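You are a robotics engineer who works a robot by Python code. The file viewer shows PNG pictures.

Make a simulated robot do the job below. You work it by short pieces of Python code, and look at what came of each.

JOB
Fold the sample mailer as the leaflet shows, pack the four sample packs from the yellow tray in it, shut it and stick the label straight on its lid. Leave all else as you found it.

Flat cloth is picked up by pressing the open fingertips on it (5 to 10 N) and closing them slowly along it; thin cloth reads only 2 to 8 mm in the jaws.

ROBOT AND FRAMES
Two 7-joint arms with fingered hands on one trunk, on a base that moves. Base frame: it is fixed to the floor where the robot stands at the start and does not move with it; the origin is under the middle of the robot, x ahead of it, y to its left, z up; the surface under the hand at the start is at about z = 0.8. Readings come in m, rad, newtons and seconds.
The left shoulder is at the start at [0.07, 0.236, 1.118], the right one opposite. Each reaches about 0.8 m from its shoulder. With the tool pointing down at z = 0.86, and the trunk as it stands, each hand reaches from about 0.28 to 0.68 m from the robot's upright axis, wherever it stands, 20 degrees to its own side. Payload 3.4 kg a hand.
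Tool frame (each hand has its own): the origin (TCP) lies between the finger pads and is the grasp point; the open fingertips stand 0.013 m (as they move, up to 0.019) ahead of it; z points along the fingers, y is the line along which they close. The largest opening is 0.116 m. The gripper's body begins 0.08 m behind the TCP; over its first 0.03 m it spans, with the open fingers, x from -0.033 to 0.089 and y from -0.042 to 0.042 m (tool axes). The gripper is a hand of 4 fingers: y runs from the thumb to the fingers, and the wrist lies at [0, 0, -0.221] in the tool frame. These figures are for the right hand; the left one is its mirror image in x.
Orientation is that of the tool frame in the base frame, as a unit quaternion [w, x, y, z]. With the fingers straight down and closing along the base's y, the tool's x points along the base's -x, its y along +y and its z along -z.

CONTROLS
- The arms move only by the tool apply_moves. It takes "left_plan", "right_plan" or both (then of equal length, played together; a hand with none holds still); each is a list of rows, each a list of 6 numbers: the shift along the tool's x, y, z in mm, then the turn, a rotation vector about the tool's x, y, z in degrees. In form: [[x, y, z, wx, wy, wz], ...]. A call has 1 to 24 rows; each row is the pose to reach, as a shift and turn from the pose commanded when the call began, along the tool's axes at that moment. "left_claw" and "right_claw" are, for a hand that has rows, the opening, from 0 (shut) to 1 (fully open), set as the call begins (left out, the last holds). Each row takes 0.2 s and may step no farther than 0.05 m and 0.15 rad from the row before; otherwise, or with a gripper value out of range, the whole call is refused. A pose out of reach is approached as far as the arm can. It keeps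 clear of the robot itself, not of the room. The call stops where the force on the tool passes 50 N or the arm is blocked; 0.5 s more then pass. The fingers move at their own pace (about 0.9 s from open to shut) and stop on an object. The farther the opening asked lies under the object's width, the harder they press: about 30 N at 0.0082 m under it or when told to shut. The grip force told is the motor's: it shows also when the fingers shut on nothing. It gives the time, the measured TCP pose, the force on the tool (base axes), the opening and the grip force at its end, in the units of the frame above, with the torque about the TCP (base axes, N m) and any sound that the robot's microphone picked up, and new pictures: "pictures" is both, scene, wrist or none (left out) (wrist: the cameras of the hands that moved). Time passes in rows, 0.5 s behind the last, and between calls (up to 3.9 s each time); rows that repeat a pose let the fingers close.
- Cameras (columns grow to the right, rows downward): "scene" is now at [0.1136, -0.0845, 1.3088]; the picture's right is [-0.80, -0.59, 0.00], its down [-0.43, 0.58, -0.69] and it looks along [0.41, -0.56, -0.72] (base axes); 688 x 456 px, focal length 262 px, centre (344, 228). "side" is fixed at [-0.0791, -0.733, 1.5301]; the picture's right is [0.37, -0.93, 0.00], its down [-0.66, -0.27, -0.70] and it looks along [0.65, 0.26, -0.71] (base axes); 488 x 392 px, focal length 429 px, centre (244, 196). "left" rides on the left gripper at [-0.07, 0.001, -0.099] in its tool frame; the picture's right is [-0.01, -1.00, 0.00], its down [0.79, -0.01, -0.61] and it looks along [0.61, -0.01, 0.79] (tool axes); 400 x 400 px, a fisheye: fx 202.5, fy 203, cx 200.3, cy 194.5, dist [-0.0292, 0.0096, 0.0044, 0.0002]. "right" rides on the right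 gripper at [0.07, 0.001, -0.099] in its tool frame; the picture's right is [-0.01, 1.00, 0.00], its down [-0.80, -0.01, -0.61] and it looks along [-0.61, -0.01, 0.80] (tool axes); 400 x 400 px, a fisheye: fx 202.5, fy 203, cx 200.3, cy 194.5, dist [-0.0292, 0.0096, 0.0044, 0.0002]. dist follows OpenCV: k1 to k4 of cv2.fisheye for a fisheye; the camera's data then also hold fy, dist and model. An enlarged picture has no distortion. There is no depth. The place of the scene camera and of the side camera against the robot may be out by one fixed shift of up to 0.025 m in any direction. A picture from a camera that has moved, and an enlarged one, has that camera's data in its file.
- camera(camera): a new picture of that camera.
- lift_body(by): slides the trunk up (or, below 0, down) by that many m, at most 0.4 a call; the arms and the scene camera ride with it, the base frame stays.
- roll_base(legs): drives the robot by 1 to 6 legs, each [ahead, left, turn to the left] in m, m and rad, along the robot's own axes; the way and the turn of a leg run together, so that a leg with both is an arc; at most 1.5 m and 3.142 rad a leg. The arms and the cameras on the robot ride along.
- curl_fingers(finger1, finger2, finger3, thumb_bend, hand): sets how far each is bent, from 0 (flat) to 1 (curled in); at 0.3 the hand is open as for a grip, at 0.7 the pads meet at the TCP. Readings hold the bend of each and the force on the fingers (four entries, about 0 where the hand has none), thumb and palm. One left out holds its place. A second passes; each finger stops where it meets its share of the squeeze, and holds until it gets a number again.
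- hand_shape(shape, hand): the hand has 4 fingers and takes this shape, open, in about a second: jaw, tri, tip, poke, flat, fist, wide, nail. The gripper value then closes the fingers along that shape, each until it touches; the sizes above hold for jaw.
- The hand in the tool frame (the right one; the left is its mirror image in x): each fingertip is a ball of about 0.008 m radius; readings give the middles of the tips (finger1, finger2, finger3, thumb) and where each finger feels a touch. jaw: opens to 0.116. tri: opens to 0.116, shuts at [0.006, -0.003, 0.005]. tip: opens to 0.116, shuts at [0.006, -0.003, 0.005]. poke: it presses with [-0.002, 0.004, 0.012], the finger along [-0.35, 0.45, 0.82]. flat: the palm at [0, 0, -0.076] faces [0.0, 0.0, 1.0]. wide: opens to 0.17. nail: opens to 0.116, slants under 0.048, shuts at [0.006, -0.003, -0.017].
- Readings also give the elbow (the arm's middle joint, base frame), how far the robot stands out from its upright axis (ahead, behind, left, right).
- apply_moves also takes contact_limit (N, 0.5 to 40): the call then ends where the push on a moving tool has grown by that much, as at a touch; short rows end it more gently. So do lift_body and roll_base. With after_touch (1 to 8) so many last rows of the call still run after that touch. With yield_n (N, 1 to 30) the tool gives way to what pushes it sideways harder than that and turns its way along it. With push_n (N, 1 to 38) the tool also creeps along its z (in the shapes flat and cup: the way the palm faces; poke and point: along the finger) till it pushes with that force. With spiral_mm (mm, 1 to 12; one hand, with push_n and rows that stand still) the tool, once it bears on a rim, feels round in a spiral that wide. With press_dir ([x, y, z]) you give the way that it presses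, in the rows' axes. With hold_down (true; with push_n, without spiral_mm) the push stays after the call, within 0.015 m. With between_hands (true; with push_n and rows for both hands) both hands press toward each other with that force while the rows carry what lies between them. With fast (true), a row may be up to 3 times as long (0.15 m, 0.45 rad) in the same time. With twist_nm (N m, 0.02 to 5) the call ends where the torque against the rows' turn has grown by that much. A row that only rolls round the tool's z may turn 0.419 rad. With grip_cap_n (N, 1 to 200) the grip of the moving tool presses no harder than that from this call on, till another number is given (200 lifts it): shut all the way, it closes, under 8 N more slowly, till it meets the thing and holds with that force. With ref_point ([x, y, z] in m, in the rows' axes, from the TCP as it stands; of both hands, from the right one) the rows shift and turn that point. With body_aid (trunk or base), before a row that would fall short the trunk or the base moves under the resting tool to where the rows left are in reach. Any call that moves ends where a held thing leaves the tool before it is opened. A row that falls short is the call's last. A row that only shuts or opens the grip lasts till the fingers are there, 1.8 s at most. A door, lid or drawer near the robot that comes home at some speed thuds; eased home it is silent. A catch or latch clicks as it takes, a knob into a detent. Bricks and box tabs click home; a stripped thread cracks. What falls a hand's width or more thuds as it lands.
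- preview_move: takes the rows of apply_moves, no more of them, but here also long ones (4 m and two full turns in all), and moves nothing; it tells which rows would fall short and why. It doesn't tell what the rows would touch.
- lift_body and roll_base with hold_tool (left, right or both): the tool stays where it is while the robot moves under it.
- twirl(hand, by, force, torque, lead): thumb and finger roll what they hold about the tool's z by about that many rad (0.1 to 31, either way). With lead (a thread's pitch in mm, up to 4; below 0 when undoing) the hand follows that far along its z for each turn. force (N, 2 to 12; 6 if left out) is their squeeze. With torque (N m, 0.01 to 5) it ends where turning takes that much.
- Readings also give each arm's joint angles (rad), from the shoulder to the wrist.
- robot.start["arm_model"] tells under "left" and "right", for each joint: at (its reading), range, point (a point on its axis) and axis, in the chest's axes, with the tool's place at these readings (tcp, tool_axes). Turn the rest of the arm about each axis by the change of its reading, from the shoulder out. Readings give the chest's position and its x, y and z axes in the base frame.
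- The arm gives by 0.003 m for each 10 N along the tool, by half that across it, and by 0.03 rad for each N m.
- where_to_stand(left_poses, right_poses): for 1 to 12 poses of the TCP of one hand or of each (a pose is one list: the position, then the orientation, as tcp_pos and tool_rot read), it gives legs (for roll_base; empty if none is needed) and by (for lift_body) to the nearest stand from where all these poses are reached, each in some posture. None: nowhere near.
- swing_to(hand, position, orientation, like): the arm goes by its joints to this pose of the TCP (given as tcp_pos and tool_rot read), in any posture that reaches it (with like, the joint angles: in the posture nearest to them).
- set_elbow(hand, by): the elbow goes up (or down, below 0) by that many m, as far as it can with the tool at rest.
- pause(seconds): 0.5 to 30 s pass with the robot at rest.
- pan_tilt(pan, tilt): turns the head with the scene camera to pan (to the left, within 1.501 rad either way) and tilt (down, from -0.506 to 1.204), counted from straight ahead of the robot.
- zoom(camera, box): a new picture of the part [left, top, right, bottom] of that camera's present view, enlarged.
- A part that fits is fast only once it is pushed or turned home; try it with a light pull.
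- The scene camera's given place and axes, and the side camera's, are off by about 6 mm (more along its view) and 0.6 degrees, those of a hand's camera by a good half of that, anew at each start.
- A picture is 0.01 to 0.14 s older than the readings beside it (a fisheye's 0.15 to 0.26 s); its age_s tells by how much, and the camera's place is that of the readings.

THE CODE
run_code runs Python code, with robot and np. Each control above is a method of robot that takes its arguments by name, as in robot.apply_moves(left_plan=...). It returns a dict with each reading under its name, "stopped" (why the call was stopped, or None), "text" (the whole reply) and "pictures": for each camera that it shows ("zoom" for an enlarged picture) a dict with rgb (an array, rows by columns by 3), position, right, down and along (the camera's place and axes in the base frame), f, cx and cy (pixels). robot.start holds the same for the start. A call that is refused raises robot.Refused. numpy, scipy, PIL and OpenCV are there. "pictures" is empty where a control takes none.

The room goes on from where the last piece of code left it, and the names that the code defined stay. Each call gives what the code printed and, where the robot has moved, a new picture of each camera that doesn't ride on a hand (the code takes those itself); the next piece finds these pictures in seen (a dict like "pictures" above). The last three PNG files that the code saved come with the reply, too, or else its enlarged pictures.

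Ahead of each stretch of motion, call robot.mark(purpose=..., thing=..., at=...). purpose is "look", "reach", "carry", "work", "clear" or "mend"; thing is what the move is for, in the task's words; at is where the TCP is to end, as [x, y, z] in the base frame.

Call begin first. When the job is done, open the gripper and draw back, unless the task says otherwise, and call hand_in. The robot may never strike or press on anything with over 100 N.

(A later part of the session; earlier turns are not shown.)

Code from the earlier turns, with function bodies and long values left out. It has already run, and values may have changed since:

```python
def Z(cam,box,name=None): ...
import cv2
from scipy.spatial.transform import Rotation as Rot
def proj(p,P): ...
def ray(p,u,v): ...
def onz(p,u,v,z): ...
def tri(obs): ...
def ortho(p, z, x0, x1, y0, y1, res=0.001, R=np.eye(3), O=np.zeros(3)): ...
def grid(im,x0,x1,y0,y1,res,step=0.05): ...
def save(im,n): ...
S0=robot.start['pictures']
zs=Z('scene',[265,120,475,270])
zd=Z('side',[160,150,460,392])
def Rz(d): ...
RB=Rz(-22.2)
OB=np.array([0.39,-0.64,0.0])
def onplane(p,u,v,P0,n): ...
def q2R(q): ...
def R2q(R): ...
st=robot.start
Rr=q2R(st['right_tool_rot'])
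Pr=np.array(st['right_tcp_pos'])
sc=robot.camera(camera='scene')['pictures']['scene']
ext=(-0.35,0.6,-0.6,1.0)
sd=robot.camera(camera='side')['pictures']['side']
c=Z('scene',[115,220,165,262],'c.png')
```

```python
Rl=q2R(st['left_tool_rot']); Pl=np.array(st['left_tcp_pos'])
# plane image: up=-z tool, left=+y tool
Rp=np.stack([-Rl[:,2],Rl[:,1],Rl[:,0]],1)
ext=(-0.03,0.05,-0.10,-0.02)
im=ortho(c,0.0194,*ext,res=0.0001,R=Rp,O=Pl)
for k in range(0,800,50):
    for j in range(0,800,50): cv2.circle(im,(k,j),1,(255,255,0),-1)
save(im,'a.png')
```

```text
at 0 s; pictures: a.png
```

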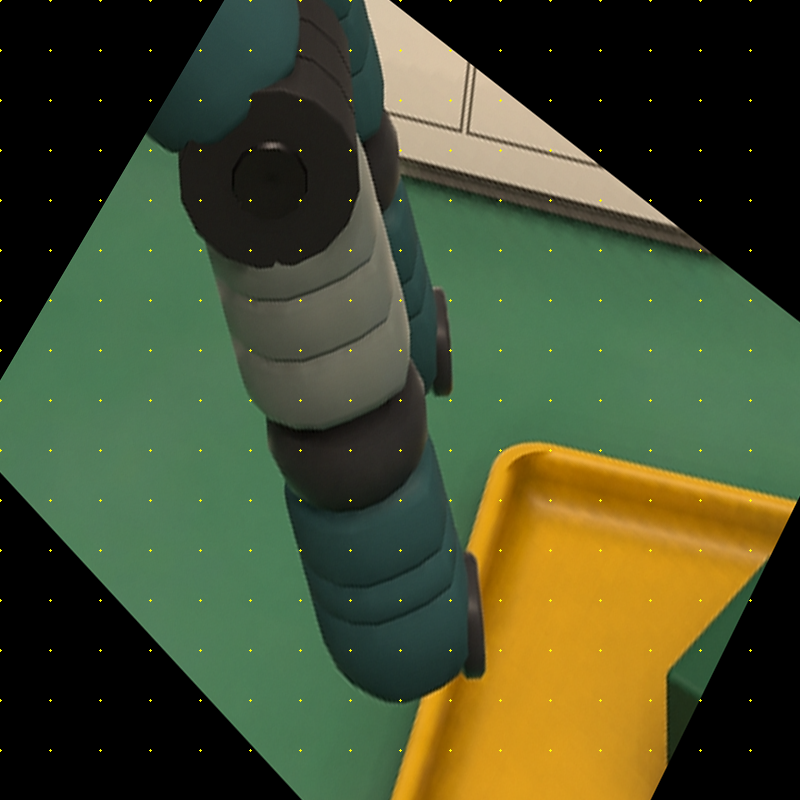

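```python
from scipy.optimize import least_squares
AM=robot.start['arm_model']
def fk(side,q):
    m=AM[side]; R=np.eye(3); t=np.zeros(3); pts=[]
    for i in range(7):
        ax=np.array(m['axis'][i]); ax=ax/np.linalg.norm(ax); p=np.array(m['point'][i])
        pts.append(R@p+t)
        Ri=cv2.Rodrigues(ax*(q[i]-m['at'][i]))[0]
        t=R@(p-Ri@p)+t; R=R@Ri
    return R@np.array(m['tcp'])+t, R@np.array(m['tool_axes']).T, pts
def ik(side,P,R,q0,chest,w=0.02):
    # P,R in a frame parallel to the chest's; chest = its position
    m=AM[side]; rg=np.array(m['range']); lo=rg[:,0]+0.05; hi=rg[:,1]-0.05
    q0=np.clip(q0,lo+1e-3,hi-1e-3)
    def f(q):
        p,r,_=fk(side,q)
        return np.r_[(p+chest-P)*10,cv2.Rodrigues(r@R.T)[0].ravel(),w*(q-q0)]
    s=least_squares(f,q0,bounds=(lo,hi))
    e=f(s.x); return s.x,np.linalg.norm(e[:3])/10,np.linalg.norm(e[3:6]),fk(side,s.x)[2][3]+chest
def nrm(v): v=np.asarray(v,float); return v/np.linalg.norm(v)
def ori(z,y):
    z=nrm(z); y=np.asarray(y,float); y=nrm(y-z*(y@z)); return np.stack([np.cross(y,z),y,z],1)
def tiltori(az,el,ysign=1):
    # fingers point toward azimuth az (deg, 0=+a, 90=+b), el deg below horizontal; ysign=+1: +y fingers are the lower/rear ones
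    h=np.array([np.cos(np.radians(az)),np.sin(np.radians(az)),0]); e=np.radians(el)
    z=h*np.cos(e)+np.array([0,0,-np.sin(e)]); low=-h*np.sin(e)+np.array([0,0,-np.cos(e)])
    return ori(z,low*ysign)
qR=np.array(st['right_joint angles']); qL=np.array(st['left_joint angles'])
for ra in [-0.44,-0.50]:
    ch=np.array([ra,0,1.12]); print('stand',ra)
    for nm,P,az,el in [('front',[-0.16,-0.04,0.81],0,62),('frontup',[-0.06,-0.04,0.87],0,62),('dust',[0.26,-0.185,0.81],90,62),('dust2',[0.22,-0.18,0.81],60,55),('side',[0,-0.285,0.81],90,62),('sideup',[0,-0.12,0.95],90,62),('ear',[0.12,-0.205,0.81],90,62)]:
        for ys in (1,-1):
            q,ep,er,elb=ik('right',np.array(P),tiltori(az,el,ys),qR,ch)
            print(nm,ys,np.round(q,2),round(ep,3),round(er,2),np.round(elb,2))
```

```text
stand -0.44
front 1 [ 0.89  0.45 -1.66  2.45  0.4  -1.94 -1.33] 0.0 0.0 [-0.17 -0.33  0.96]
front -1 [ 0.82  0.46 -1.61  2.46  0.35 -1.96  1.75] 0.0 0.01 [-0.18 -0.33  0.94]
frontup 1 [-1.1   2.52  0.96  2.41  1.05 -0.94 -1.24] 0.014 0.25 [-0.16 -0.38  1.21]
frontup -1 [ 0.85  0.44 -1.21  2.3   0.53 -1.96  1.42] 0.0 0.0 [-0.17 -0.33  0.96]
dust 1 [ 1.31  0.17 -1.04  0.2   1.51 -1.19  1.51] 0.012 0.25 [-0.1  -0.25  1.07]
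dust -1 [ 1.31  0.17 -1.04  0.21  1.52 -1.18 -1.63] 0.012 0.25 [-0.1  -0.26  1.07]
dust2 1 [ 1.83  0.53 -2.52  1.41  1.5  -0.11 -2.95] 0.007 0.37 [-0.13 -0.36  1.16]
dust2 -1 [ 1.08  0.5  -1.    0.87  1.52 -1.12 -0.9 ] 0.0 0.0 [-0.14 -0.34  1.02]
side 1 [ 0.69  1.23 -0.88  1.72  1.76 -1.28  1.89] 0.0 0.0 [-0.29 -0.48  1.05]
side -1 [ 0.63  1.21 -0.8   1.72  1.73 -1.31 -1.25] 0.0 0.0 [-0.29 -0.48  1.04]
sideup 1 [-0.64  2.52  0.48  1.94  2.74 -0.75  1.94] 0.0 0.0 [-0.22 -0.38  1.29]
sideup -1 [ 1.07  0.9  -0.91  1.94  1.67 -1.52 -0.62] 0.0 0.0 [-0.2  -0.43  1.05]
ear 1 [-1.1   2.52  0.45  1.51  2.81 -0.57  1.53] 0.014 0.18 [-0.16 -0.38  1.2 ]
ear -1 [ 1.01  0.7  -1.    1.18  1.58 -1.41 -1.25] 0.0 0.0 [-0.17 -0.39  1.02]
stand -0.5
front 1 [ 0.93  0.5  -1.54  2.33  0.48 -1.81 -1.48] 0.0 0.0 [-0.23 -0.34  0.97]
front -1 [ 0.26  0.32 -1.05  2.33 -0.04 -1.94  1.06] 0.0 0.0 [-0.35 -0.3   0.87]
frontup 1 [ 1.16  0.5  -1.39  2.11  0.76 -1.7  -1.67] 0.0 0.0 [-0.2  -0.34  1.03]
frontup -1 [ 0.67  0.3  -0.95  2.11  0.35 -1.94  1.08] 0.0 0.0 [-0.25 -0.29  0.92]
dust 1 [ 1.3   0.14 -1.02  0.2   1.47 -0.93  1.54] 0.027 0.48 [-0.16 -0.25  1.06]
dust -1 [ 1.3   0.14 -1.04  0.2   1.49 -0.93 -1.6 ] 0.027 0.48 [-0.16 -0.25  1.06]
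dust2 1 [ 1.73  0.39 -2.52  1.14  1.56 -0.07 -2.95] 0.011 0.48 [-0.17 -0.32  1.14]
dust2 -1 [ 1.28  0.18 -0.99  0.21  1.57 -1.03 -1.22] 0.005 0.1 [-0.17 -0.26  1.06]
side 1 [-1.09  2.36  0.38  1.43  2.81 -0.86  1.36] 0.0 0.0 [-0.24 -0.42  1.19]
side -1 [ 0.83  1.   -0.88  1.43  1.67 -1.41 -1.32] 0.0 0.0 [-0.3  -0.45  1.02]
sideup 1 [ 1.2   0.77 -1.01  1.65  1.67 -1.53  2.39] 0.0 0.0 [-0.23 -0.41  1.06]
sideup -1 [ 1.17  0.75 -0.96  1.66  1.64 -1.56 -0.75] 0.0 0.0 [-0.23 -0.4   1.05]
ear 1 [ 1.21  0.4  -1.04  0.59  1.56 -1.45  1.64] 0.0 0.0 [-0.18 -0.32  1.04]
ear -1 [ 1.2   0.41 -1.04  0.6   1.57 -1.45 -1.5 ] 0.0 0.0 [-0.18 -0.32  1.04]
at 0 s; pictures: none, as the robot has not moved
```

```python
X,res=tri([(S0['right'],341.5,55.5),(S0['left'],163.5,155),(S0['side'],9,373)]); print(X,res)
zt=X[2]-0.02
for nm,(u,v) in dict(colL=(169,189),colR=(209,189),frontL=(148,150),backR=(228,205),sideR=(230,180)).items(): print(nm,onz(S0['left'],u,v,zt))
for nm,(u,v) in dict(a=(258,30),b=(300,66),c=(345,71),d=(358,40)).items(): print(nm,onz(S0['right'],u,v,zt))
# right leg of table
for zz in (0.05,0.2,0.4): print(zz,RB.T@(onz(sc,432,265,zz)-OB), RB.T@(onz(sc,130,440,zz)-OB))
c=Z('scene',[400,240,460,290],'c.png')
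a=Z('left',[130,130,250,250],'a.png')
```

```text
[0.14248162 0.12127241 0.24408532] [array([0.3, 0.7]), array([ 1. , -0.6]), array([-2.2,  1. ])]
colL [-0.07941304  0.11841091  0.22408532]
colR [-0.07756846 -0.10226399  0.22408532]
frontL [0.15912084 0.20750436 0.22408532]
backR [-0.19168226 -0.21822013  0.22408532]
sideR [-0.01693846 -0.21290133  0.22408532]
a [ 0.11394169 -0.25455013  0.22408532]
b [ 0.23530076 -0.07157089  0.22408532]
c [0.20263093 0.16447083 0.22408532]
d [0.03268543 0.22359744 0.22408532]
0.05 [ 0.03921968 -0.50480759  0.05      ] [0.0419275  1.03904065 0.05      ]
0.2 [-0.02095917 -0.3958117   0.2       ] [-0.01857401  0.96406988  0.2       ]
0.4 [-0.10119763 -0.25048385  0.4       ] [-0.09924269  0.86410885  0.4       ]
at 0 s; pictures: c.png, a.png
```

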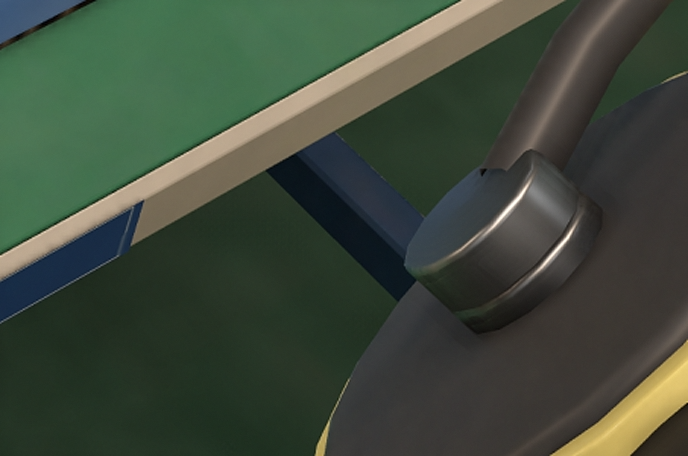

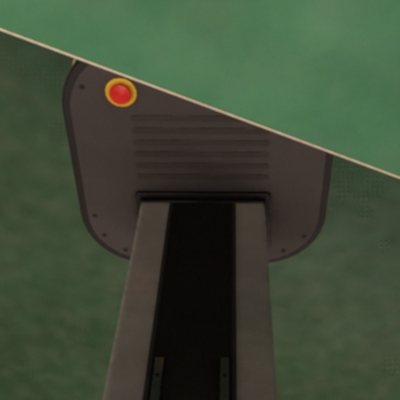

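```python
def B2W(p): return RB@np.asarray(p,float)+OB
def W2B(p): return RB.T@(np.asarray(p,float)-OB)
LAST=robot.start
def show(r,keys=None):
    global LAST
    LAST=r
    print('t',r['time'],'stopped',r['stopped'])
    for s in ('left','right'):
        R=RB.T@q2R(r[s+'_tool_rot'])
        print(s,'P',np.round(W2B(r[s+'_tcp_pos']),4),'z',np.round(R[:,2],2),'y',np.round(R[:,1],2),'F',np.round(RB.T@np.array(r[s+'_contact_force']),1),'w',r[s+'_gripper_width'],'g',r[s+'_grasp_force'],'ff',r[s+'_finger forces'])
    for l in r['text'].split('\n'):
        if not any(l.startswith(k) for k in ('left_','right_','time','trunk','robot x','stands','chest','head')): print('  >',l)
tgt=B2W([-0.43,-0.02,0]); d=RB.T@(tgt-np.array([0.0005,-0.0021,0])); print(tgt,d)
robot.mark(purpose='reach',thing='sample mailer blank',at=list(B2W([-0.095,-0.49,0.92])))
r=robot.roll_base(legs=[[0,0,np.radians(-22.2)],[d[0],d[1],0]]); show(r); print(r['robot x, y, heading'])
r=robot.pan_tilt(pan=0,tilt=0.98); show(r); print(r['text'])
```

```text
[-0.01568117 -0.49604587  0.        ] [ 0.17165123 -0.46344386  0.        ]
t 4.1 stopped None
left P [ 0.0788 -0.0517  1.0237] z [ 0.  0. -1.] y [-0.02  1.    0.  ] F [0.4 0.3 0.3] w 0.1157 g 0.0 ff [0.0, 0.0, 0.1, 0.0, 0.0, 0.0]
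right P [-0.0818 -0.4743  0.9217] z [-0.  0. -1.] y [-0.01  1.    0.  ] F [ 0.  -0.5  0.1] w 0.1159 g 0.1 ff [0.0, 0.0, 0.0, 0.1, 0.0, 0.1]
[-0.0066, -0.4827, -0.376]
t 5.7 stopped None
left P [ 0.0783 -0.05    1.0241] z [ 0.  0. -1.] y [-0.02  1.    0.  ] F [-0.8 -1.1  0.2] w 0.1157 g 0.0 ff [0.0, 0.0, 0.0, 0.0, 0.0, 0.0]
right P [-0.0842 -0.4735  0.9217] z [-0. -0. -1.] y [-0.01  1.   -0.  ] F [ 0.4 -0.1  0.6] w 0.1159 g 0.1 ff [0.0, 0.0, 0.1, 0.1, 0.0, 0.0]
time: 5.7
left_tcp_pos: [0.4436, -0.7159, 1.0241]
left_tool_rot: [0.0, 0.185, 0.983, 0.0]
left_contact_force: [-1.2, -0.7, 0.2]
left_torque: [-0.01, 0.03, -0.02]
left_gripper_width: 0.1157
left_grasp_force: 0.0
left_shape: jaw
left_bend: [0.3, 0.3, 0.3, 0.3]
left_finger forces: [0.0, 0.0, 0.0, 0.0, 0.0, 0.0]
left_fingertips: [[-0.0194, 0.0658, 0.0053], [0.0195, 0.0667, 0.0051], [0.0194, -0.0667, 0.0057], [-0.0184, -0.0659, 0.0048]]
left_joint angles: [1.738, -0.033, -1.37, 1.028, -1.525, 1.822, -0.487]
left_elbow: [0.3763, -0.4229, 1.1674]
right_tcp_pos: [0.1331, -1.0466, 0.9217]
right_tool_rot: [-0.001, 0.187, 0.982, 0.0]
right_contact_force: [0.3, -0.2, 0.6]
right_torque: [-0.03, 0.01, 0.02]
right_gripper_width: 0.1159
right_grasp_force: 0.1
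right_shape: jaw
right_bend: [0.3, 0.3, 0.3, 0.3]
right_finger forces: [0.0, 0.0, 0.1, 0.1, 0.0, 0.0]
right_fingertips: [[0.0193, 0.0668, 0.0049], [-0.0195, 0.0659, 0.0051], [-0.0189, -0.066, 0.0052], [0.0184, -0.0659, 0.0044]]
right_joint angles: [0.442, 2.061, -0.642, 2.035, 1.913, -1.253, -1.417]
right_elbow: [-0.1476, -0.9506, 1.2286]
trunk travel left (down, up): [-0.625, 0.315]
robot x, y, heading: [-0.0078, -0.4874, -0.373]
stands out: [0.598, 0.263, 0.289, 0.554]
chest position: [-0.0043, -0.4885, 1.1191]
chest axes: [[0.9308, -0.3656, -0.0023], [0.3656, 0.9308, 0.0019], [0.0015, -0.0026, 1.0]]
head pan, tilt: [0.0, 0.977]
at 6 s; pictures: scene, side
```

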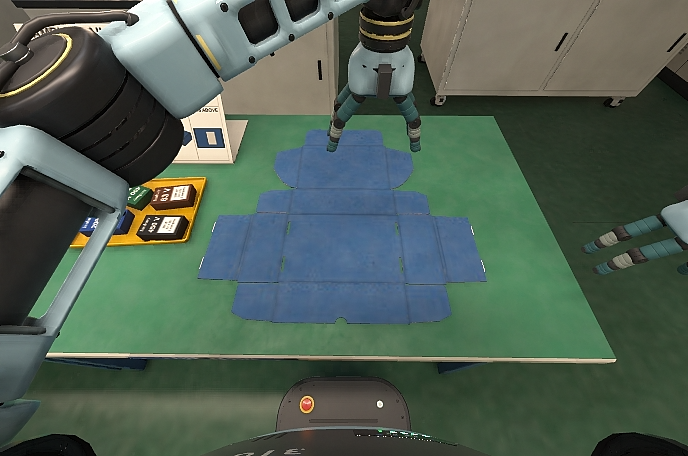

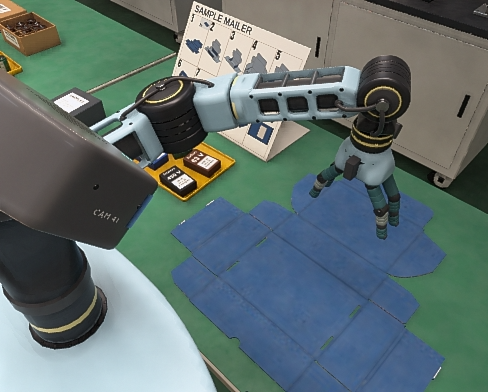

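```python
s1=Z('scene',[185,115,500,335]); d1=Z('side',[160,150,460,392])
l1=robot.camera(camera='left')['pictures']['left']
print({a:b for a,b in s1.items() if a!='rgb'})
ext=(-0.24,0.44,-0.34,0.34)
for n,p in [('a.png',s1),('c.png',l1)]:
    save(grid(ortho(p,0.802,*ext,res=0.0006,R=RB,O=OB),*ext,0.0006),n)
def tips(r,s):
    R=q2R(r[s+'_tool_rot']); P=np.array(r[s+'_tcp_pos'])
    return np.array([P+R@np.array(t) for t in r[s+'_fingertips']])
def drawtips(p,r,im=None):
    im=p['rgb'].copy() if im is None else im
    for s in ('left','right'):
        for t in tips(r,s):
            uv=proj(p,t)
            if np.all(np.isfinite(uv)) and np.abs(uv).max()<5000:
                rad=0.008*p['f']/((t-p['position'])@p['along'])
                cv2.circle(im,(int((uv[0]-.5)*16),int((uv[1]-.5)*16)),int(rad*16),(255,0,0),1,cv2.LINE_AA,4)
    return im
t1=Z('scene',[315,95,435,175]); t2=Z('side',[300,160,420,256]); t3=Z('scene',[570,210,688,290])
im=np.vstack([drawtips(t1,LAST),drawtips(t3,LAST),np.pad(drawtips(t2,LAST),((0,0),(0,200),(0,0)))]); save(im,'b.png')
```

```text
{'position': array([ 0.1232, -0.5399,  1.2922]), 'right': array([-0.3657, -0.9307, -0.0019]), 'down': array([-0.7728,  0.3048, -0.5567]), 'along': array([ 0.5187, -0.2021, -0.8307]), 'f': 542.2, 'cx': 347.1, 'cy': 234.2, 'age_s': 0.11}
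at 6 s; pictures: a.png, c.png, b.png
```

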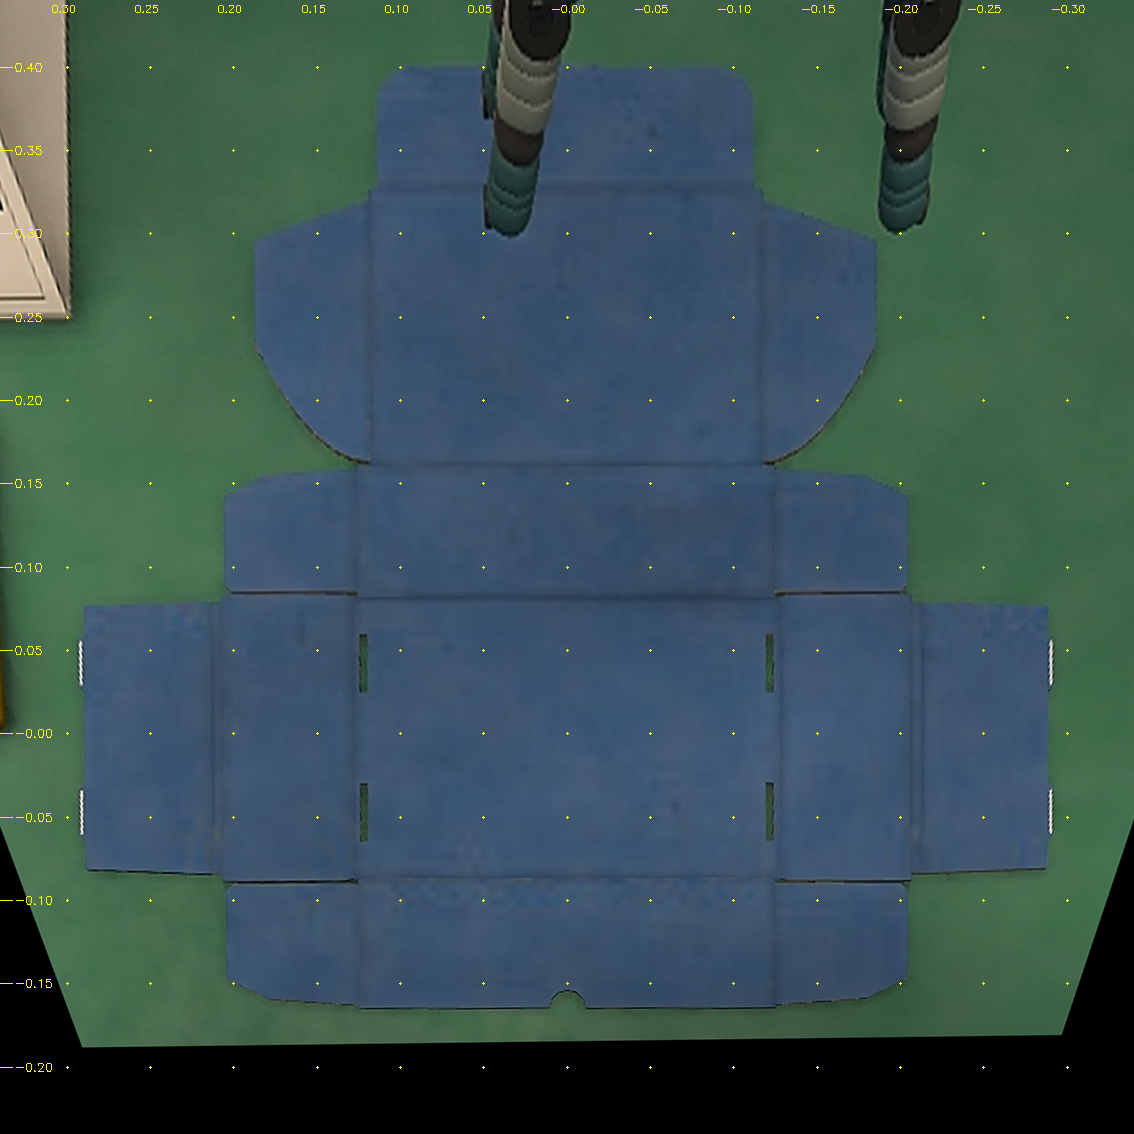

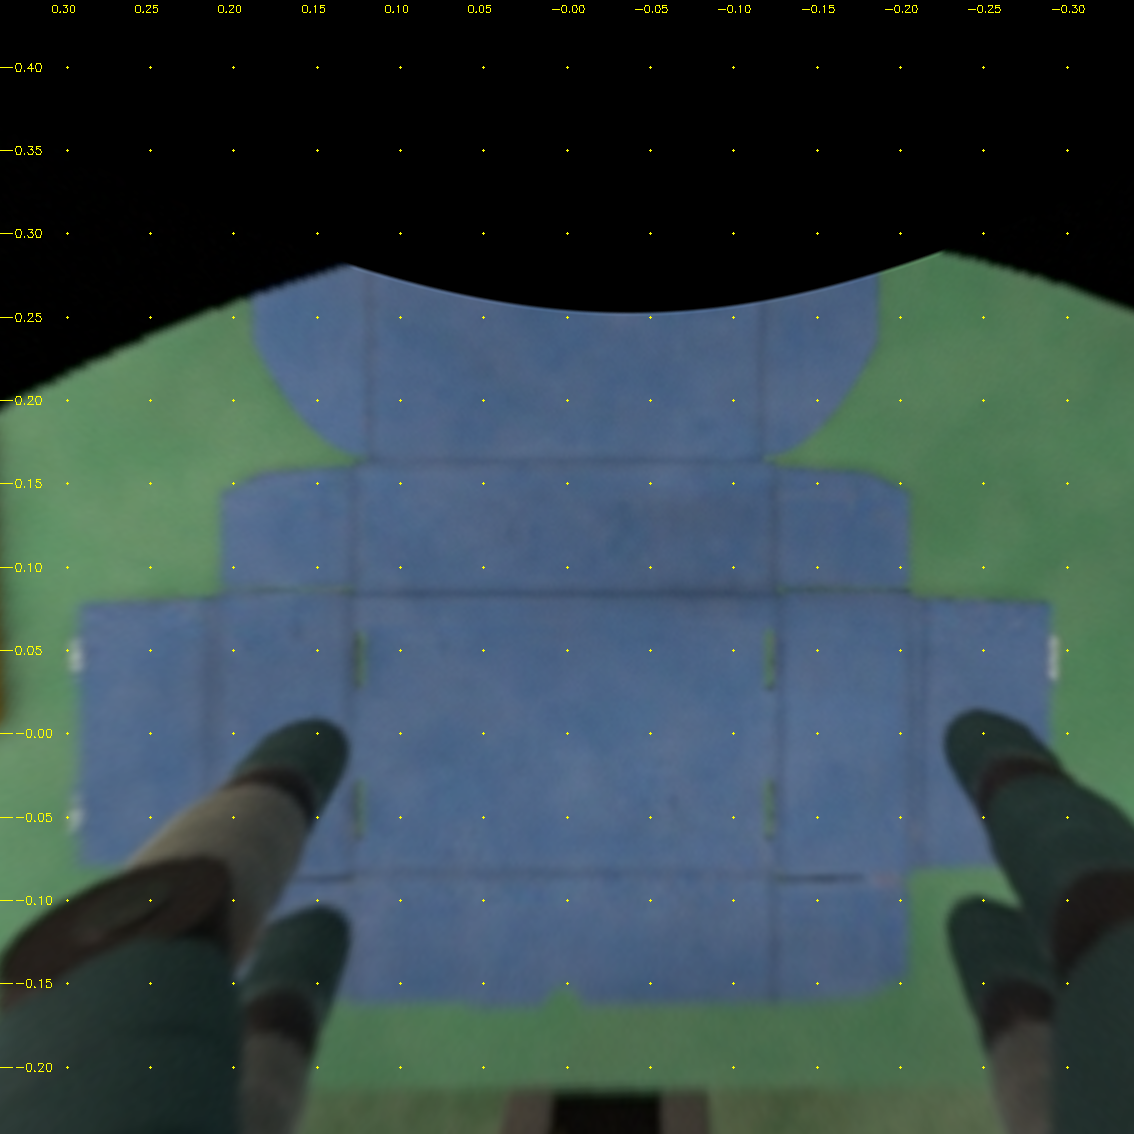

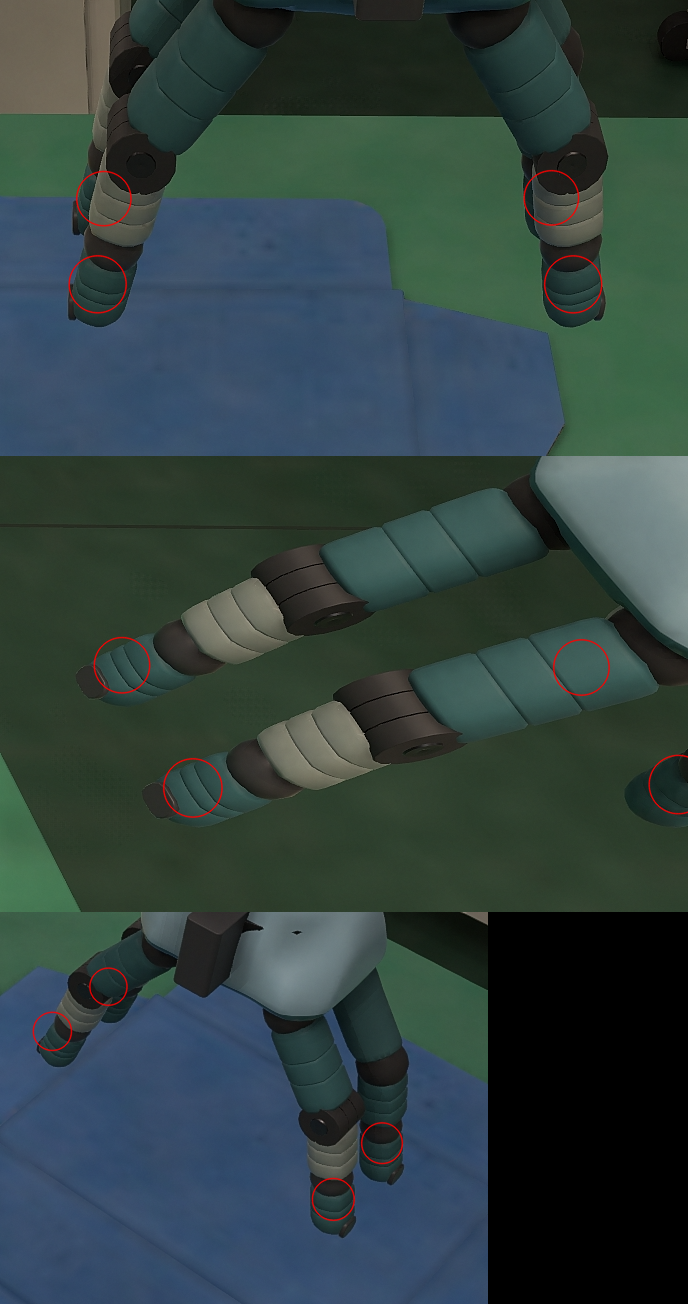

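```python
def o2uv(p,col,row): return proj(p,B2W([0.44-row*0.0006,0.34-col*0.0006,0.802]))
OBS={'s1':(s1,'scene',dict(F1L=(84,605),F1R=(1048,607),F2L=(86,870),F2R=(1046,868),F3L=(357,594),F3R=(776,594),F4L=(358,881),F4R=(775,881),F6L=(360,1008),F6R=(775,1007),SBL=(363.5,663),SBR=(769.5,663),SFL=(364,812),SFR=(769.5,812),F8L=(255,240),F8R=(876,241),F5L=(370,463),F5R=(764,463))),
'zd':(zd,'side',dict(F1L=(104,603),F1R=(1049,606),F3L=(369,591),F3R=(781,592),F4L=(370,873),F4R=(780,874),F6L=(373,997),SBL=(377,659),SBR=(775,659),SFR=(775,805),F8L=(273,246),F8R=(881,250),F5L=(383,463),F5R=(769,464))),
'zs':(zs,'scene',dict(F1L=(78,607),F1R=(1045,603),F2L=(78,871),F2R=(1042,866),F3L=(350,593),F4L=(349,882),F4R=(768,880),F6L=(349,1009),F6R=(766,1008),SFR=(764,810),F8L=(250,240),F5L=(364,462))),
'r0':(S0['right'],'right',dict(F1L=(96,608),SBL=(367,664),SFL=(367,810),SBR=(766,665),SFR=(765,810),F3L=(362,598),F3R=(772,598),F4L=(361,878),F4R=(772,878),F8R=(873,253))),
'l1':(l1,'left',dict(F1L=(80,603),F1R=(1051,602),F2L=(81,866),SBL=(360,660),SBR=(770,660),SFL=(360,810),SFR=(770,810),F4L=(353,878),F4R=(776,878)))}
tl=tips(LAST,'left'); tr=tips(LAST,'right'); tr0=tips(robot.start,'right')
def near(p,T,uv): return T[np.argmin([np.linalg.norm(proj(p,t)-uv) for t in T])]
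TO=[(t1,'scene',near(t1,tl,(98,285)),(98,298)),(t1,'scene',near(t1,tl,(573,285)),(572,298)),
    (t3,'scene',near(t3,tr,(122,209)),(116,222)),(t3,'scene',near(t3,tr,(193,332)),(187,342)),
    (t2,'side',near(t2,tl,(333,288)),(332,301)),(t2,'side',near(t2,tl,(382,231)),(381,249)),(t2,'side',near(t2,tl,(52,119)),(59,135)),
    (zs,'scene',tr0[0],(299,333)),(zs,'scene',tr0[1],(255,311))]
def corr(p,c):
    A=np.stack([p['right'],p['down'],p['along']],1); A2=A@cv2.Rodrigues(np.array(c[3:6],float))[0]
    q=dict(p); q['position']=np.asarray(p['position'])+A@np.asarray(c[:3]); q['right'],q['down'],q['along']=A2.T; return q
cams=['scene','side','left','right']
def feats(d):
    w1,b1,a3,b3,a6,b6,sa,sb,a8,b8,a5,b5=d; F={}
    for s,g in (('L',1),('R',-1)):
        F.update({'F1'+s:(w1,g*b1),'F2'+s:(-w1,g*b1),'F3'+s:(a3,g*b3),'F4'+s:(-a3,g*b3),'F6'+s:(a6,g*b6),'SB'+s:(sa,g*sb),'SF'+s:(-sa,g*sb),'F8'+s:(a8,g*b8),'F5'+s:(a5,g*b5)})
    return F
def resid(x):
    C={k:x[6*i:6*i+6] for i,k in enumerate(cams)}; a0,b0,th,z=x[24:28]; F=feats(x[28:40]); out=[]
    for k,(p,cn,ob) in OBS.items():
        q=corr(p,C[cn])
        for f,(c_,r_) in ob.items():
            P=B2W(Rz(th)@np.array([*F[f],0])+[a0,b0,z]); dist=np.linalg.norm(P-q['position'])
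            out+=list((proj(q,P)-o2uv(p,c_,r_))/p['f']*dist/(0.0008 if cn in('scene','side') else 0.0012))
    for p,cn,P,uv in TO:
        q=corr(p,C[cn]); out+=list((proj(q,P)-uv)/p['f']*np.linalg.norm(P-q['position'])/0.0012)
    for k in cams:
        s=(0.012,0.012) if k in('scene','side') else (0.003,0.006)
        out+=list(C[k][:3]/s[0])+list(C[k][3:]/s[1])
    return np.array(out)
x0=np.r_[np.zeros(24),0,0,0,0.802,0.078,0.287,0.085,0.125,-0.162,0.124,0.044,0.121,0.296,0.186,0.162,0.118]
s=least_squares(resid,x0,x_scale=0.01); x=s.x
sg=np.sqrt(np.diag(np.linalg.inv(s.jac.T@s.jac)))
print(np.round(x[:24].reshape(4,6),4)); print(np.round(x[24:28],4),np.round(sg[24:28],4)); print(np.round(x[28:],4)); print(np.sqrt(np.mean(s.fun**2)))
CAL={k:x[6*i:6*i+6] for i,k in enumerate(cams)}; BX=x[24:28]
```

```text
[[-0.0002 -0.0062 -0.0005 -0.0058  0.0014  0.    ]
 [-0.0052 -0.0075 -0.0185 -0.0014 -0.0005 -0.0026]
 [ 0.0016 -0.0032  0.0003  0.0023 -0.0002 -0.0001]
 [ 0.0019  0.0018 -0.0028 -0.0015  0.003  -0.0021]]
[ 2.40e-03 -4.00e-04  2.02e-02  7.99e-01] [0.0004 0.0005 0.0781 0.0009]
[ 0.0792  0.2915  0.0868  0.1267 -0.1635  0.1259  0.045   0.123   0.2991
  0.1875  0.1657  0.119 ]
0.478089252973836
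at 6 s; pictures: none, as the robot has not moved
```

```python
OB=B2W([BX[0],BX[1],0]); OB[2]=0
ZT=0.797
def Zc(cam,box,name=None): return corr(Z(cam,box,name),CAL[cam])
def Cam(cam): return corr(robot.camera(camera=cam)['pictures'][cam],CAL[cam])
def projB(p,P): return proj(p,np.asarray(P,float)@RB.T+OB)
def onzB(p,u,v,z): return W2B(onz(p,u,v,z))
def triB(obs):
    X,r=tri(obs); return np.round(W2B(X),4),r
p=Zc('scene',[340,125,500,330])
ext=(-0.19,0.43,-0.32,0.02)
im=ortho(p,0.799,*ext,res=0.0005,R=RB,O=OB)
save(grid(im,*ext,0.0005,0.02),'a.png')
from scipy.spatial.transform import Slerp
CMD={}
def meas(s,r=None):
    r=r or LAST
    return W2B(r[s+'_tcp_pos']), RB.T@q2R(r[s+'_tool_rot'])
def sync(*ss):
    for s in ss or ('left','right'): CMD[s]=meas(s)
sync()
def rv(R): return Rot.from_matrix(R).as_rotvec()
def seg(A,Bp,ds=0.04,da=0.13,n=None):
    if n is None: n=max(1,int(np.ceil(np.linalg.norm(np.asarray(Bp[0])-A[0])/ds)),int(np.ceil(np.linalg.norm(rv(A[1].T@Bp[1]))/da)))
    w=rv(A[1].T@Bp[1])
    return [(A[0]+(np.asarray(Bp[0])-A[0])*t,A[1]@Rot.from_rotvec(w*t).as_matrix()) for t in np.arange(1,n+1)/n]
def path(s,*W,ds=0.04,da=0.13):
    out=[]; A=CMD[s]
    for w in W:
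        w=(np.asarray(w[0],float),w[1]); out+=seg(A,w,ds,da); A=w
    return out
def smooth(s,W,n=None,ds=0.042,da=0.135,A=None):
    # flowing path through waypoints, evenly timed
    from scipy.interpolate import PchipInterpolator
    W=[A or CMD[s]]+[(np.asarray(w[0],float),w[1]) for w in W]
    L=np.r_[0,np.cumsum([max(np.linalg.norm(b[0]-a[0])/ds,np.linalg.norm(rv(a[1].T@b[1]))/da,1e-3) for a,b in zip(W,W[1:])])]
    f=PchipInterpolator(L,np.array([w[0] for w in W])); sl=Slerp(L,Rot.from_matrix([w[1] for w in W]))
    m=n or int(np.ceil(L[-1]))
    while True:
        T=np.minimum(np.arange(1,m+1)/m*L[-1],L[-1]); out=[(f(t),sl(t).as_matrix()) for t in T]
        if n or max(np.linalg.norm(b[0]-a[0]) for a,b in zip([W[0]]+out,out))<0.049: return out
        m+=1
def rows(s,poses):
    P0,R0=CMD[s]
    return [[float(v) for v in np.r_[R0.T@(P-P0)*1000,np.degrees(rv(R0.T@R))]] for P,R in poses]
def go(L=None,R=None,lc=None,rc=None,quiet=False,**kw):
    global LAST
    n=max(len(L or []),len(R or []))
    if L: L=list(L)+[L[-1]]*(n-len(L))
    if R: R=list(R)+[R[-1]]*(n-len(R))
    k=int(np.ceil(n/24)); m=int(np.ceil(n/k))
    for i in range(0,n,m):
        a={}
        if L: a['left_plan']=rows('left',L[i:i+m])
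        if R: a['right_plan']=rows('right',R[i:i+m])
        if lc is not None and i==0: a['left_claw']=lc
        if rc is not None and i==0: a['right_claw']=rc
        r=robot.apply_moves(**a,**kw); LAST=r
        for s,X in (('left',L),('right',R)):
            if X:
                CMD[s]=X[i:i+m][-1]; e=meas(s)
                if r['stopped'] or 'push_n' in kw or 'yield_n' in kw: CMD[s]=e
                elif np.linalg.norm(e[0]-CMD[s][0])>0.004 or np.linalg.norm(rv(e[1].T@CMD[s][1]))>0.03: print('OFF',s,np.round(e[0]-CMD[s][0],4),np.round(rv(e[1].T@CMD[s][1]),3))
        if r['stopped']: break
    if not quiet or r['stopped']: show(r)
    return r
def prev(L=None,R=None):
    a={}; n=max(len(L or []),len(R or []))
    if L: L=list(L)+[L[-1]]*(n-len(L))
    if R: R=list(R)+[R[-1]]*(n-len(R))
    idx=np.unique(np.round(np.linspace(0,n-1,min(n,24))).astype(int))
    if L: a['left_plan']=rows('left',[L[i] for i in idx])
    if R: a['right_plan']=rows('right',[R[i] for i in idx])
    r=robot.preview_move(**a); print(r['text']); return r
def mark(p,t,P): robot.mark(purpose=p,thing=t,at=[float(v) for v in B2W(P)])
print(CMD, W2B(LAST['chest position']))
```

```text
{'left': (array([ 0.07595203, -0.04958042,  1.0241    ]), array([[-0.99988117, -0.01541548,  0.        ],
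       [-0.01541548,  0.99988117,  0.        ],
       [ 0.        ,  0.        , -1.        ]])), 'right': (array([-0.08657884, -0.47308539,  0.9217    ]), array([[-9.99936317e-01, -1.11138107e-02, -1.96110682e-03],
       [-1.11130545e-02,  9.99938170e-01, -3.96083341e-04],
       [ 1.96538756e-03, -3.74264231e-04, -9.99997999e-01]]))} [-0.4246664  -0.00827234  1.1191    ]
at 6 s; pictures: a.png
```

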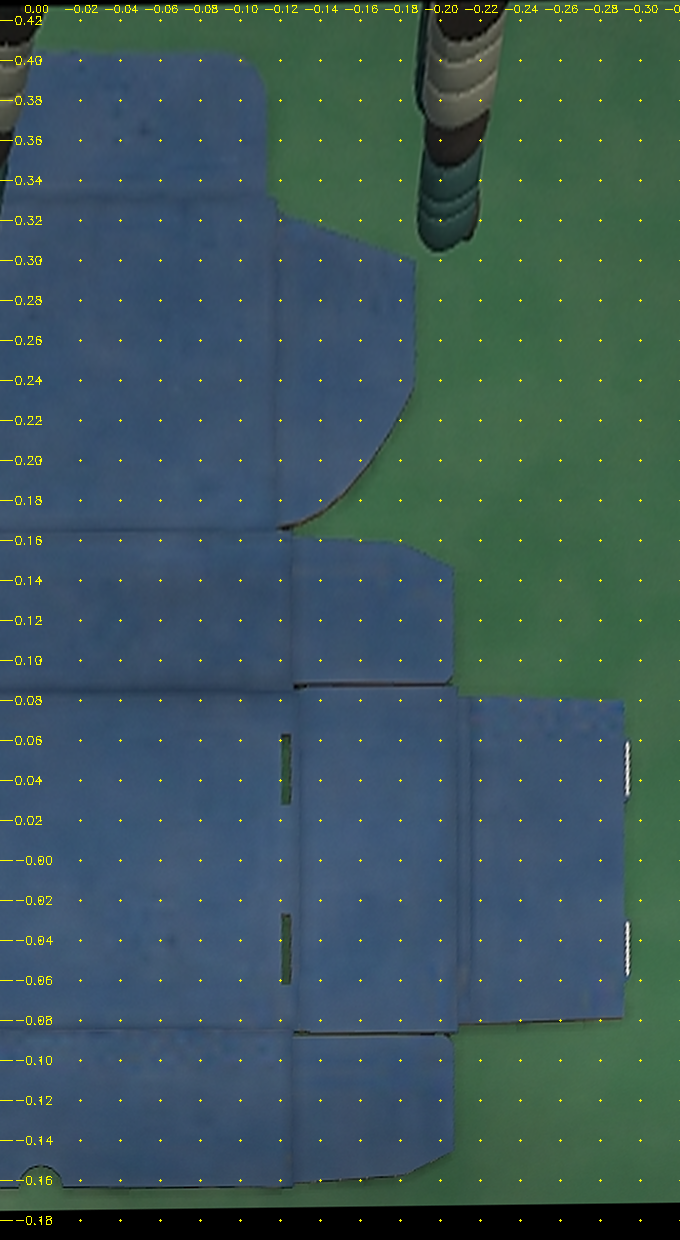

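```python
def chestB(r=None):
    r=r or LAST
    return W2B(r['chest position']), RB.T@np.array(r['chest axes'])
print(chestB())
def ikB(s,pose,q0=None,dz=0):
    c,A=chestB(); c=c+[0,0,dz]
    q0=np.array(LAST[s+'_joint angles']) if q0 is None else q0
    q,ep,er,el=ik(s,A.T@(pose[0]-c),A.T@pose[1],q0,np.zeros(3))
    return q,ep,er,A@el+c
def trace(s,poses,q0=None,every=3,dz=0):
    q=q0
    for i,p in enumerate(poses):
        q,ep,er,el=ikB(s,p,q,dz)
        if i%every==0 or i==len(poses)-1 or ep>0.002: print(i,np.round(p[0],3),np.round(q,2),round(ep,3),round(er,2),'elb',np.round(el,2))
    return q
def Ry(d): return Rot.from_euler('y',d,degrees=True).as_matrix()
def Rx(d): return Rot.from_euler('x',d,degrees=True).as_matrix()
def at(R,ptool,P): return (np.asarray(P,float)-R@np.asarray(ptool,float),R)
print(fk('left',LAST['left_joint angles'])[0], chestB()[1].T@(meas('left')[0]-chestB()[0]))
e=np.radians(55); zf=[np.cos(e),0,-np.sin(e)]
RA=ori(zf,[0,1,0]); RBk=ori(zf,[0,-1,0]); Rmid=ori([0.2,0,-1],[-1,0,0])
print('cam top'); trace('left',path('left',at(RA,[0.019,0,0.005],[-0.03,0,0.807])))
print('cam under'); trace('left',path('left',([0,0,0.92],Rmid),at(RBk,[-0.019,0,0.005],[-0.03,0,0.807])),every=5)
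print('right')
R1=tiltori(59,42,1); P1=at(R1,[0,0.028,0.01],[0.212,-0.185,0.808])
R2=tiltori(85,12,1)
def rotabout(pose,C,Rm): return (np.asarray(C)+Rm@(pose[0]-np.asarray(C)),Rm@pose[1])
CB=np.array([0.0845,0,ZT+0.001])
P2=(np.array([0.20,-0.11,ZT+0.015]),R2)
pp=path('right',([0.05,-0.35,0.90],tiltori(0,70,1)),P1)+[rotabout(P2,CB,Ry(-t)) for t in (25,40,60,80,100,120)]
trace('right',pp,every=2)
```

```text
(array([-0.4246664 , -0.00827234,  1.1191    ]), array([[ 7.23661749e-01, -6.90192490e-01, -2.84739984e-03],
       [ 6.90192490e-01,  7.23661749e-01,  8.90120301e-04],
       [ 1.50000000e-03, -2.60000000e-03,  1.00000000e+00]]))
[ 0.49803979 -0.04541014 -0.09210544] [ 0.33362538 -0.37516916 -0.09646223]
cam top
0 [ 0.06  -0.041  0.99 ] [ 1.74 -0.35 -1.57  1.3  -1.54  0.9  -0.64] 0.034 0.6 elb [-0.28  0.29  1.16]
1 [ 0.045 -0.033  0.957] [ 1.63 -0.35 -1.57  1.36 -1.72  0.97 -0.59] 0.026 0.48 elb [-0.28  0.29  1.14]
2 [ 0.029 -0.025  0.923] [ 1.5  -0.35 -1.57  1.41 -1.93  1.06 -0.53] 0.019 0.36 elb [-0.28  0.29  1.1 ]
3 [ 0.014 -0.017  0.889] [ 1.33 -0.35 -1.57  1.46 -2.17  1.18 -0.5 ] 0.013 0.25 elb [-0.28  0.29  1.06]
4 [-0.002 -0.008  0.856] [ 1.12 -0.35 -1.57  1.51 -2.45  1.31 -0.5 ] 0.007 0.14 elb [-0.3   0.28  1.01]
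5 [-0.017  0.     0.822] [ 0.89 -0.35 -1.58  1.52 -2.75  1.42 -0.54] 0.001 0.02 elb [-0.32  0.26  0.96]
cam under
0 [ 0.07  -0.046  1.016] [ 1.82 -0.35 -1.57  1.26 -1.4   0.87 -0.56] 0.04 0.68 elb [-0.28  0.29  1.18]
1 [ 0.064 -0.042  1.008] [ 1.8  -0.35 -1.57  1.27 -1.41  0.89 -0.44] 0.037 0.64 elb [-0.28  0.29  1.18]
2 [ 0.058 -0.038  1.   ] [ 1.78 -0.35 -1.57  1.27 -1.43  0.92 -0.31] 0.034 0.6 elb [-0.28  0.29  1.17]
3 [ 0.053 -0.034  0.992] [ 1.77 -0.35 -1.57  1.28 -1.45  0.94 -0.19] 0.031 0.56 elb [-0.28  0.29  1.17]
4 [ 0.047 -0.031  0.984] [ 1.75 -0.35 -1.57  1.29 -1.48  0.96 -0.06] 0.029 0.52 elb [-0.28  0.29  1.16]
5 [ 0.041 -0.027  0.976] [ 1.73 -0.35 -1.57  1.3  -1.5   0.99  0.07] 0.026 0.49 elb [-0.28  0.29  1.16]
6 [ 0.035 -0.023  0.968] [ 1.71 -0.35 -1.57  1.31 -1.53  1.02  0.2 ] 0.024 0.45 elb [-0.28  0.29  1.15]
7 [ 0.029 -0.019  0.96 ] [ 1.69 -0.35 -1.57  1.32 -1.56  1.04  0.33] 0.022 0.42 elb [-0.28  0.29  1.15]
8 [ 0.023 -0.015  0.952] [ 1.67 -0.35 -1.57  1.34 -1.6   1.07  0.46] 0.02 0.38 elb [-0.28  0.29  1.14]
9 [ 0.018 -0.011  0.944] [ 1.65 -0.35 -1.57  1.35 -1.63  1.1   0.6 ] 0.018 0.35 elb [-0.28  0.29  1.14]
10 [ 0.012 -0.008  0.936] [ 1.63 -0.35 -1.57  1.36 -1.67  1.13  0.73] 0.016 0.32 elb [-0.28  0.29  1.13]
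11 [ 0.006 -0.004  0.928] [ 1.6  -0.35 -1.57  1.38 -1.71  1.16  0.86] 0.015 0.29 elb [-0.28  0.29  1.13]
12 [0.   0.   0.92] [ 1.58 -0.35 -1.57  1.39 -1.75  1.2   1.  ] 0.013 0.27 elb [-0.28  0.29  1.12]
13 [-0.001  0.     0.912] [ 1.54 -0.35 -1.57  1.4  -1.8   1.2   1.12] 0.012 0.24 elb [-0.28  0.29  1.11]
14 [-0.003  0.     0.905] [ 1.5  -0.35 -1.57  1.41 -1.84  1.21  1.25] 0.01 0.21 elb [-0.28  0.29  1.1 ]
15 [-0.004  0.     0.897] [ 1.46 -0.35 -1.57  1.42 -1.9   1.22  1.38] 0.009 0.18 elb [-0.28  0.29  1.09]
16 [-0.005  0.     0.89 ] [ 1.42 -0.35 -1.57  1.43 -1.96  1.23  1.51] 0.007 0.15 elb [-0.28  0.29  1.08]
17 [-0.007  0.     0.882] [ 1.38 -0.35 -1.57  1.44 -2.03  1.24  1.64] 0.006 0.12 elb [-0.28  0.29  1.07]
18 [-0.008  0.     0.875] [ 1.33 -0.35 -1.57  1.46 -2.1   1.26  1.77] 0.005 0.1 elb [-0.28  0.29  1.06]
19 [-0.009  0.     0.867] [ 1.27 -0.35 -1.57  1.47 -2.18  1.28  1.9 ] 0.004 0.08 elb [-0.29  0.29  1.05]
20 [-0.011  0.     0.86 ] [ 1.22 -0.35 -1.57  1.48 -2.27  1.3   2.03] 0.003 0.06 elb [-0.29  0.28  1.03]
21 [-0.012  0.     0.852] [ 1.15 -0.35 -1.57  1.49 -2.36  1.33  2.15] 0.002 0.05 elb [-0.29  0.28  1.02]
25 [-0.017  0.     0.822] [ 0.88 -0.35 -1.57  1.52 -2.76  1.42  2.6 ] 0.001 0.02 elb [-0.32  0.25  0.96]
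right
0 [-0.076 -0.464  0.92 ] [ 0.28  2.52 -1.88  1.7   2.81 -1.06 -2.54] 0.016 0.34 elb [-0.14 -0.31  1.32]
1 [-0.066 -0.454  0.918] [ 0.27  2.52 -1.84  1.72  2.81 -1.04 -2.62] 0.017 0.36 elb [-0.13 -0.31  1.32]
2 [-0.055 -0.445  0.917] [ 0.26  2.52 -1.8   1.74  2.81 -1.03 -2.7 ] 0.018 0.38 elb [-0.13 -0.3   1.32]
3 [-0.045 -0.435  0.915] [ 0.26  2.52 -1.77  1.75  2.81 -1.01 -2.79] 0.02 0.4 elb [-0.13 -0.3   1.32]
4 [-0.034 -0.426  0.913] [ 0.26  2.52 -1.74  1.76  2.81 -1.   -2.88] 0.021 0.41 elb [-0.13 -0.3   1.32]
5 [-0.024 -0.416  0.912] [ 0.26  2.52 -1.7   1.78  2.81 -0.98 -2.95] 0.021 0.42 elb [-0.13 -0.3   1.32]
6 [-0.013 -0.407  0.91 ] [ 0.28  2.52 -1.65  1.8   2.75 -0.97 -2.95] 0.022 0.44 elb [-0.13 -0.3   1.32]
7 [-0.003 -0.397  0.908] [ 0.39  2.52 -1.61  1.82  2.61 -0.99 -2.95] 0.023 0.45 elb [-0.15 -0.32  1.31]
8 [ 0.008 -0.388  0.907] [ 0.52  2.52 -1.58  1.84  2.46 -1.02 -2.95] 0.023 0.45 elb [-0.16 -0.33  1.3 ]
9 [ 0.018 -0.378  0.905] [ 1.57  2.52 -1.57  2.04  1.48 -1.73 -2.47] 0.018 0.4 elb [-0.24 -0.41  1.12]
10 [ 0.029 -0.369  0.903] [ 1.58  2.52 -1.57  2.07  1.47 -1.69 -2.57] 0.017 0.38 elb [-0.24 -0.41  1.12]
11 [ 0.039 -0.359  0.902] [ 1.56  2.52 -1.57  2.09  1.48 -1.62 -2.66] 0.016 0.36 elb [-0.24 -0.41  1.12]
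12 [ 0.05 -0.35  0.9 ] [ 1.54  2.52 -1.57  2.11  1.49 -1.55 -2.77] 0.015 0.33 elb [-0.24 -0.41  1.13]
13 [ 0.069 -0.331  0.893] [ 1.39  2.52 -1.57  2.12  1.59 -1.31 -2.87] 0.014 0.29 elb [-0.23 -0.4   1.16]
14 [ 0.087 -0.311  0.886] [ 1.24  2.52 -1.58  2.15  1.66 -1.05 -2.95] 0.012 0.24 elb [-0.23 -0.4   1.19]
15 [ 0.106 -0.292  0.878] [ 1.06  2.52 -1.59  2.21  1.65 -0.73 -2.95] 0.011 0.18 elb [-0.22 -0.39  1.22]
16 [ 0.125 -0.272  0.871] [ 0.7   2.52 -1.6   2.27  1.63 -0.16 -2.95] 0.008 0.13 elb [-0.18 -0.36  1.28]
18 [ 0.162 -0.234  0.857] [ 0.12  2.37 -1.41  2.04  1.06  0.51 -2.35] 0.0 0.0 elb [-0.08 -0.3   1.3 ]
20 [ 0.199 -0.195  0.843] [ 0.09  2.19 -1.3   1.86  0.94  0.6  -2.39] 0.0 0.0 elb [-0.05 -0.31  1.26]
22 [ 0.183 -0.11   0.86 ] [ 0.87  1.76 -1.86  1.46  0.62  1.2  -2.95] 0.0 0.01 elb [-0.04 -0.35  1.13]
24 [ 0.13  -0.11   0.905] [ 2.04  2.43 -2.31  1.77 -0.3   1.06 -2.95] 0.0 0.0 elb [-0.2  -0.39  1.02]
25 [ 0.091 -0.11   0.914] [ 2.1   2.52 -2.22  1.83 -0.53  1.22 -2.95] 0.008 0.24 elb [-0.21 -0.38  1.  ]
26 [ 0.051 -0.11   0.909] [ 2.12  2.52 -2.15  1.89 -0.69  1.37 -2.95] 0.018 0.56 elb [-0.21 -0.38  1.  ]
27 [ 0.015 -0.11   0.891] [ 2.09  2.52 -2.1   2.02 -0.88  1.42 -2.95] 0.03 0.89 elb [-0.21 -0.38  1.01]
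at 6 s; pictures: none, as the robot has not moved
```

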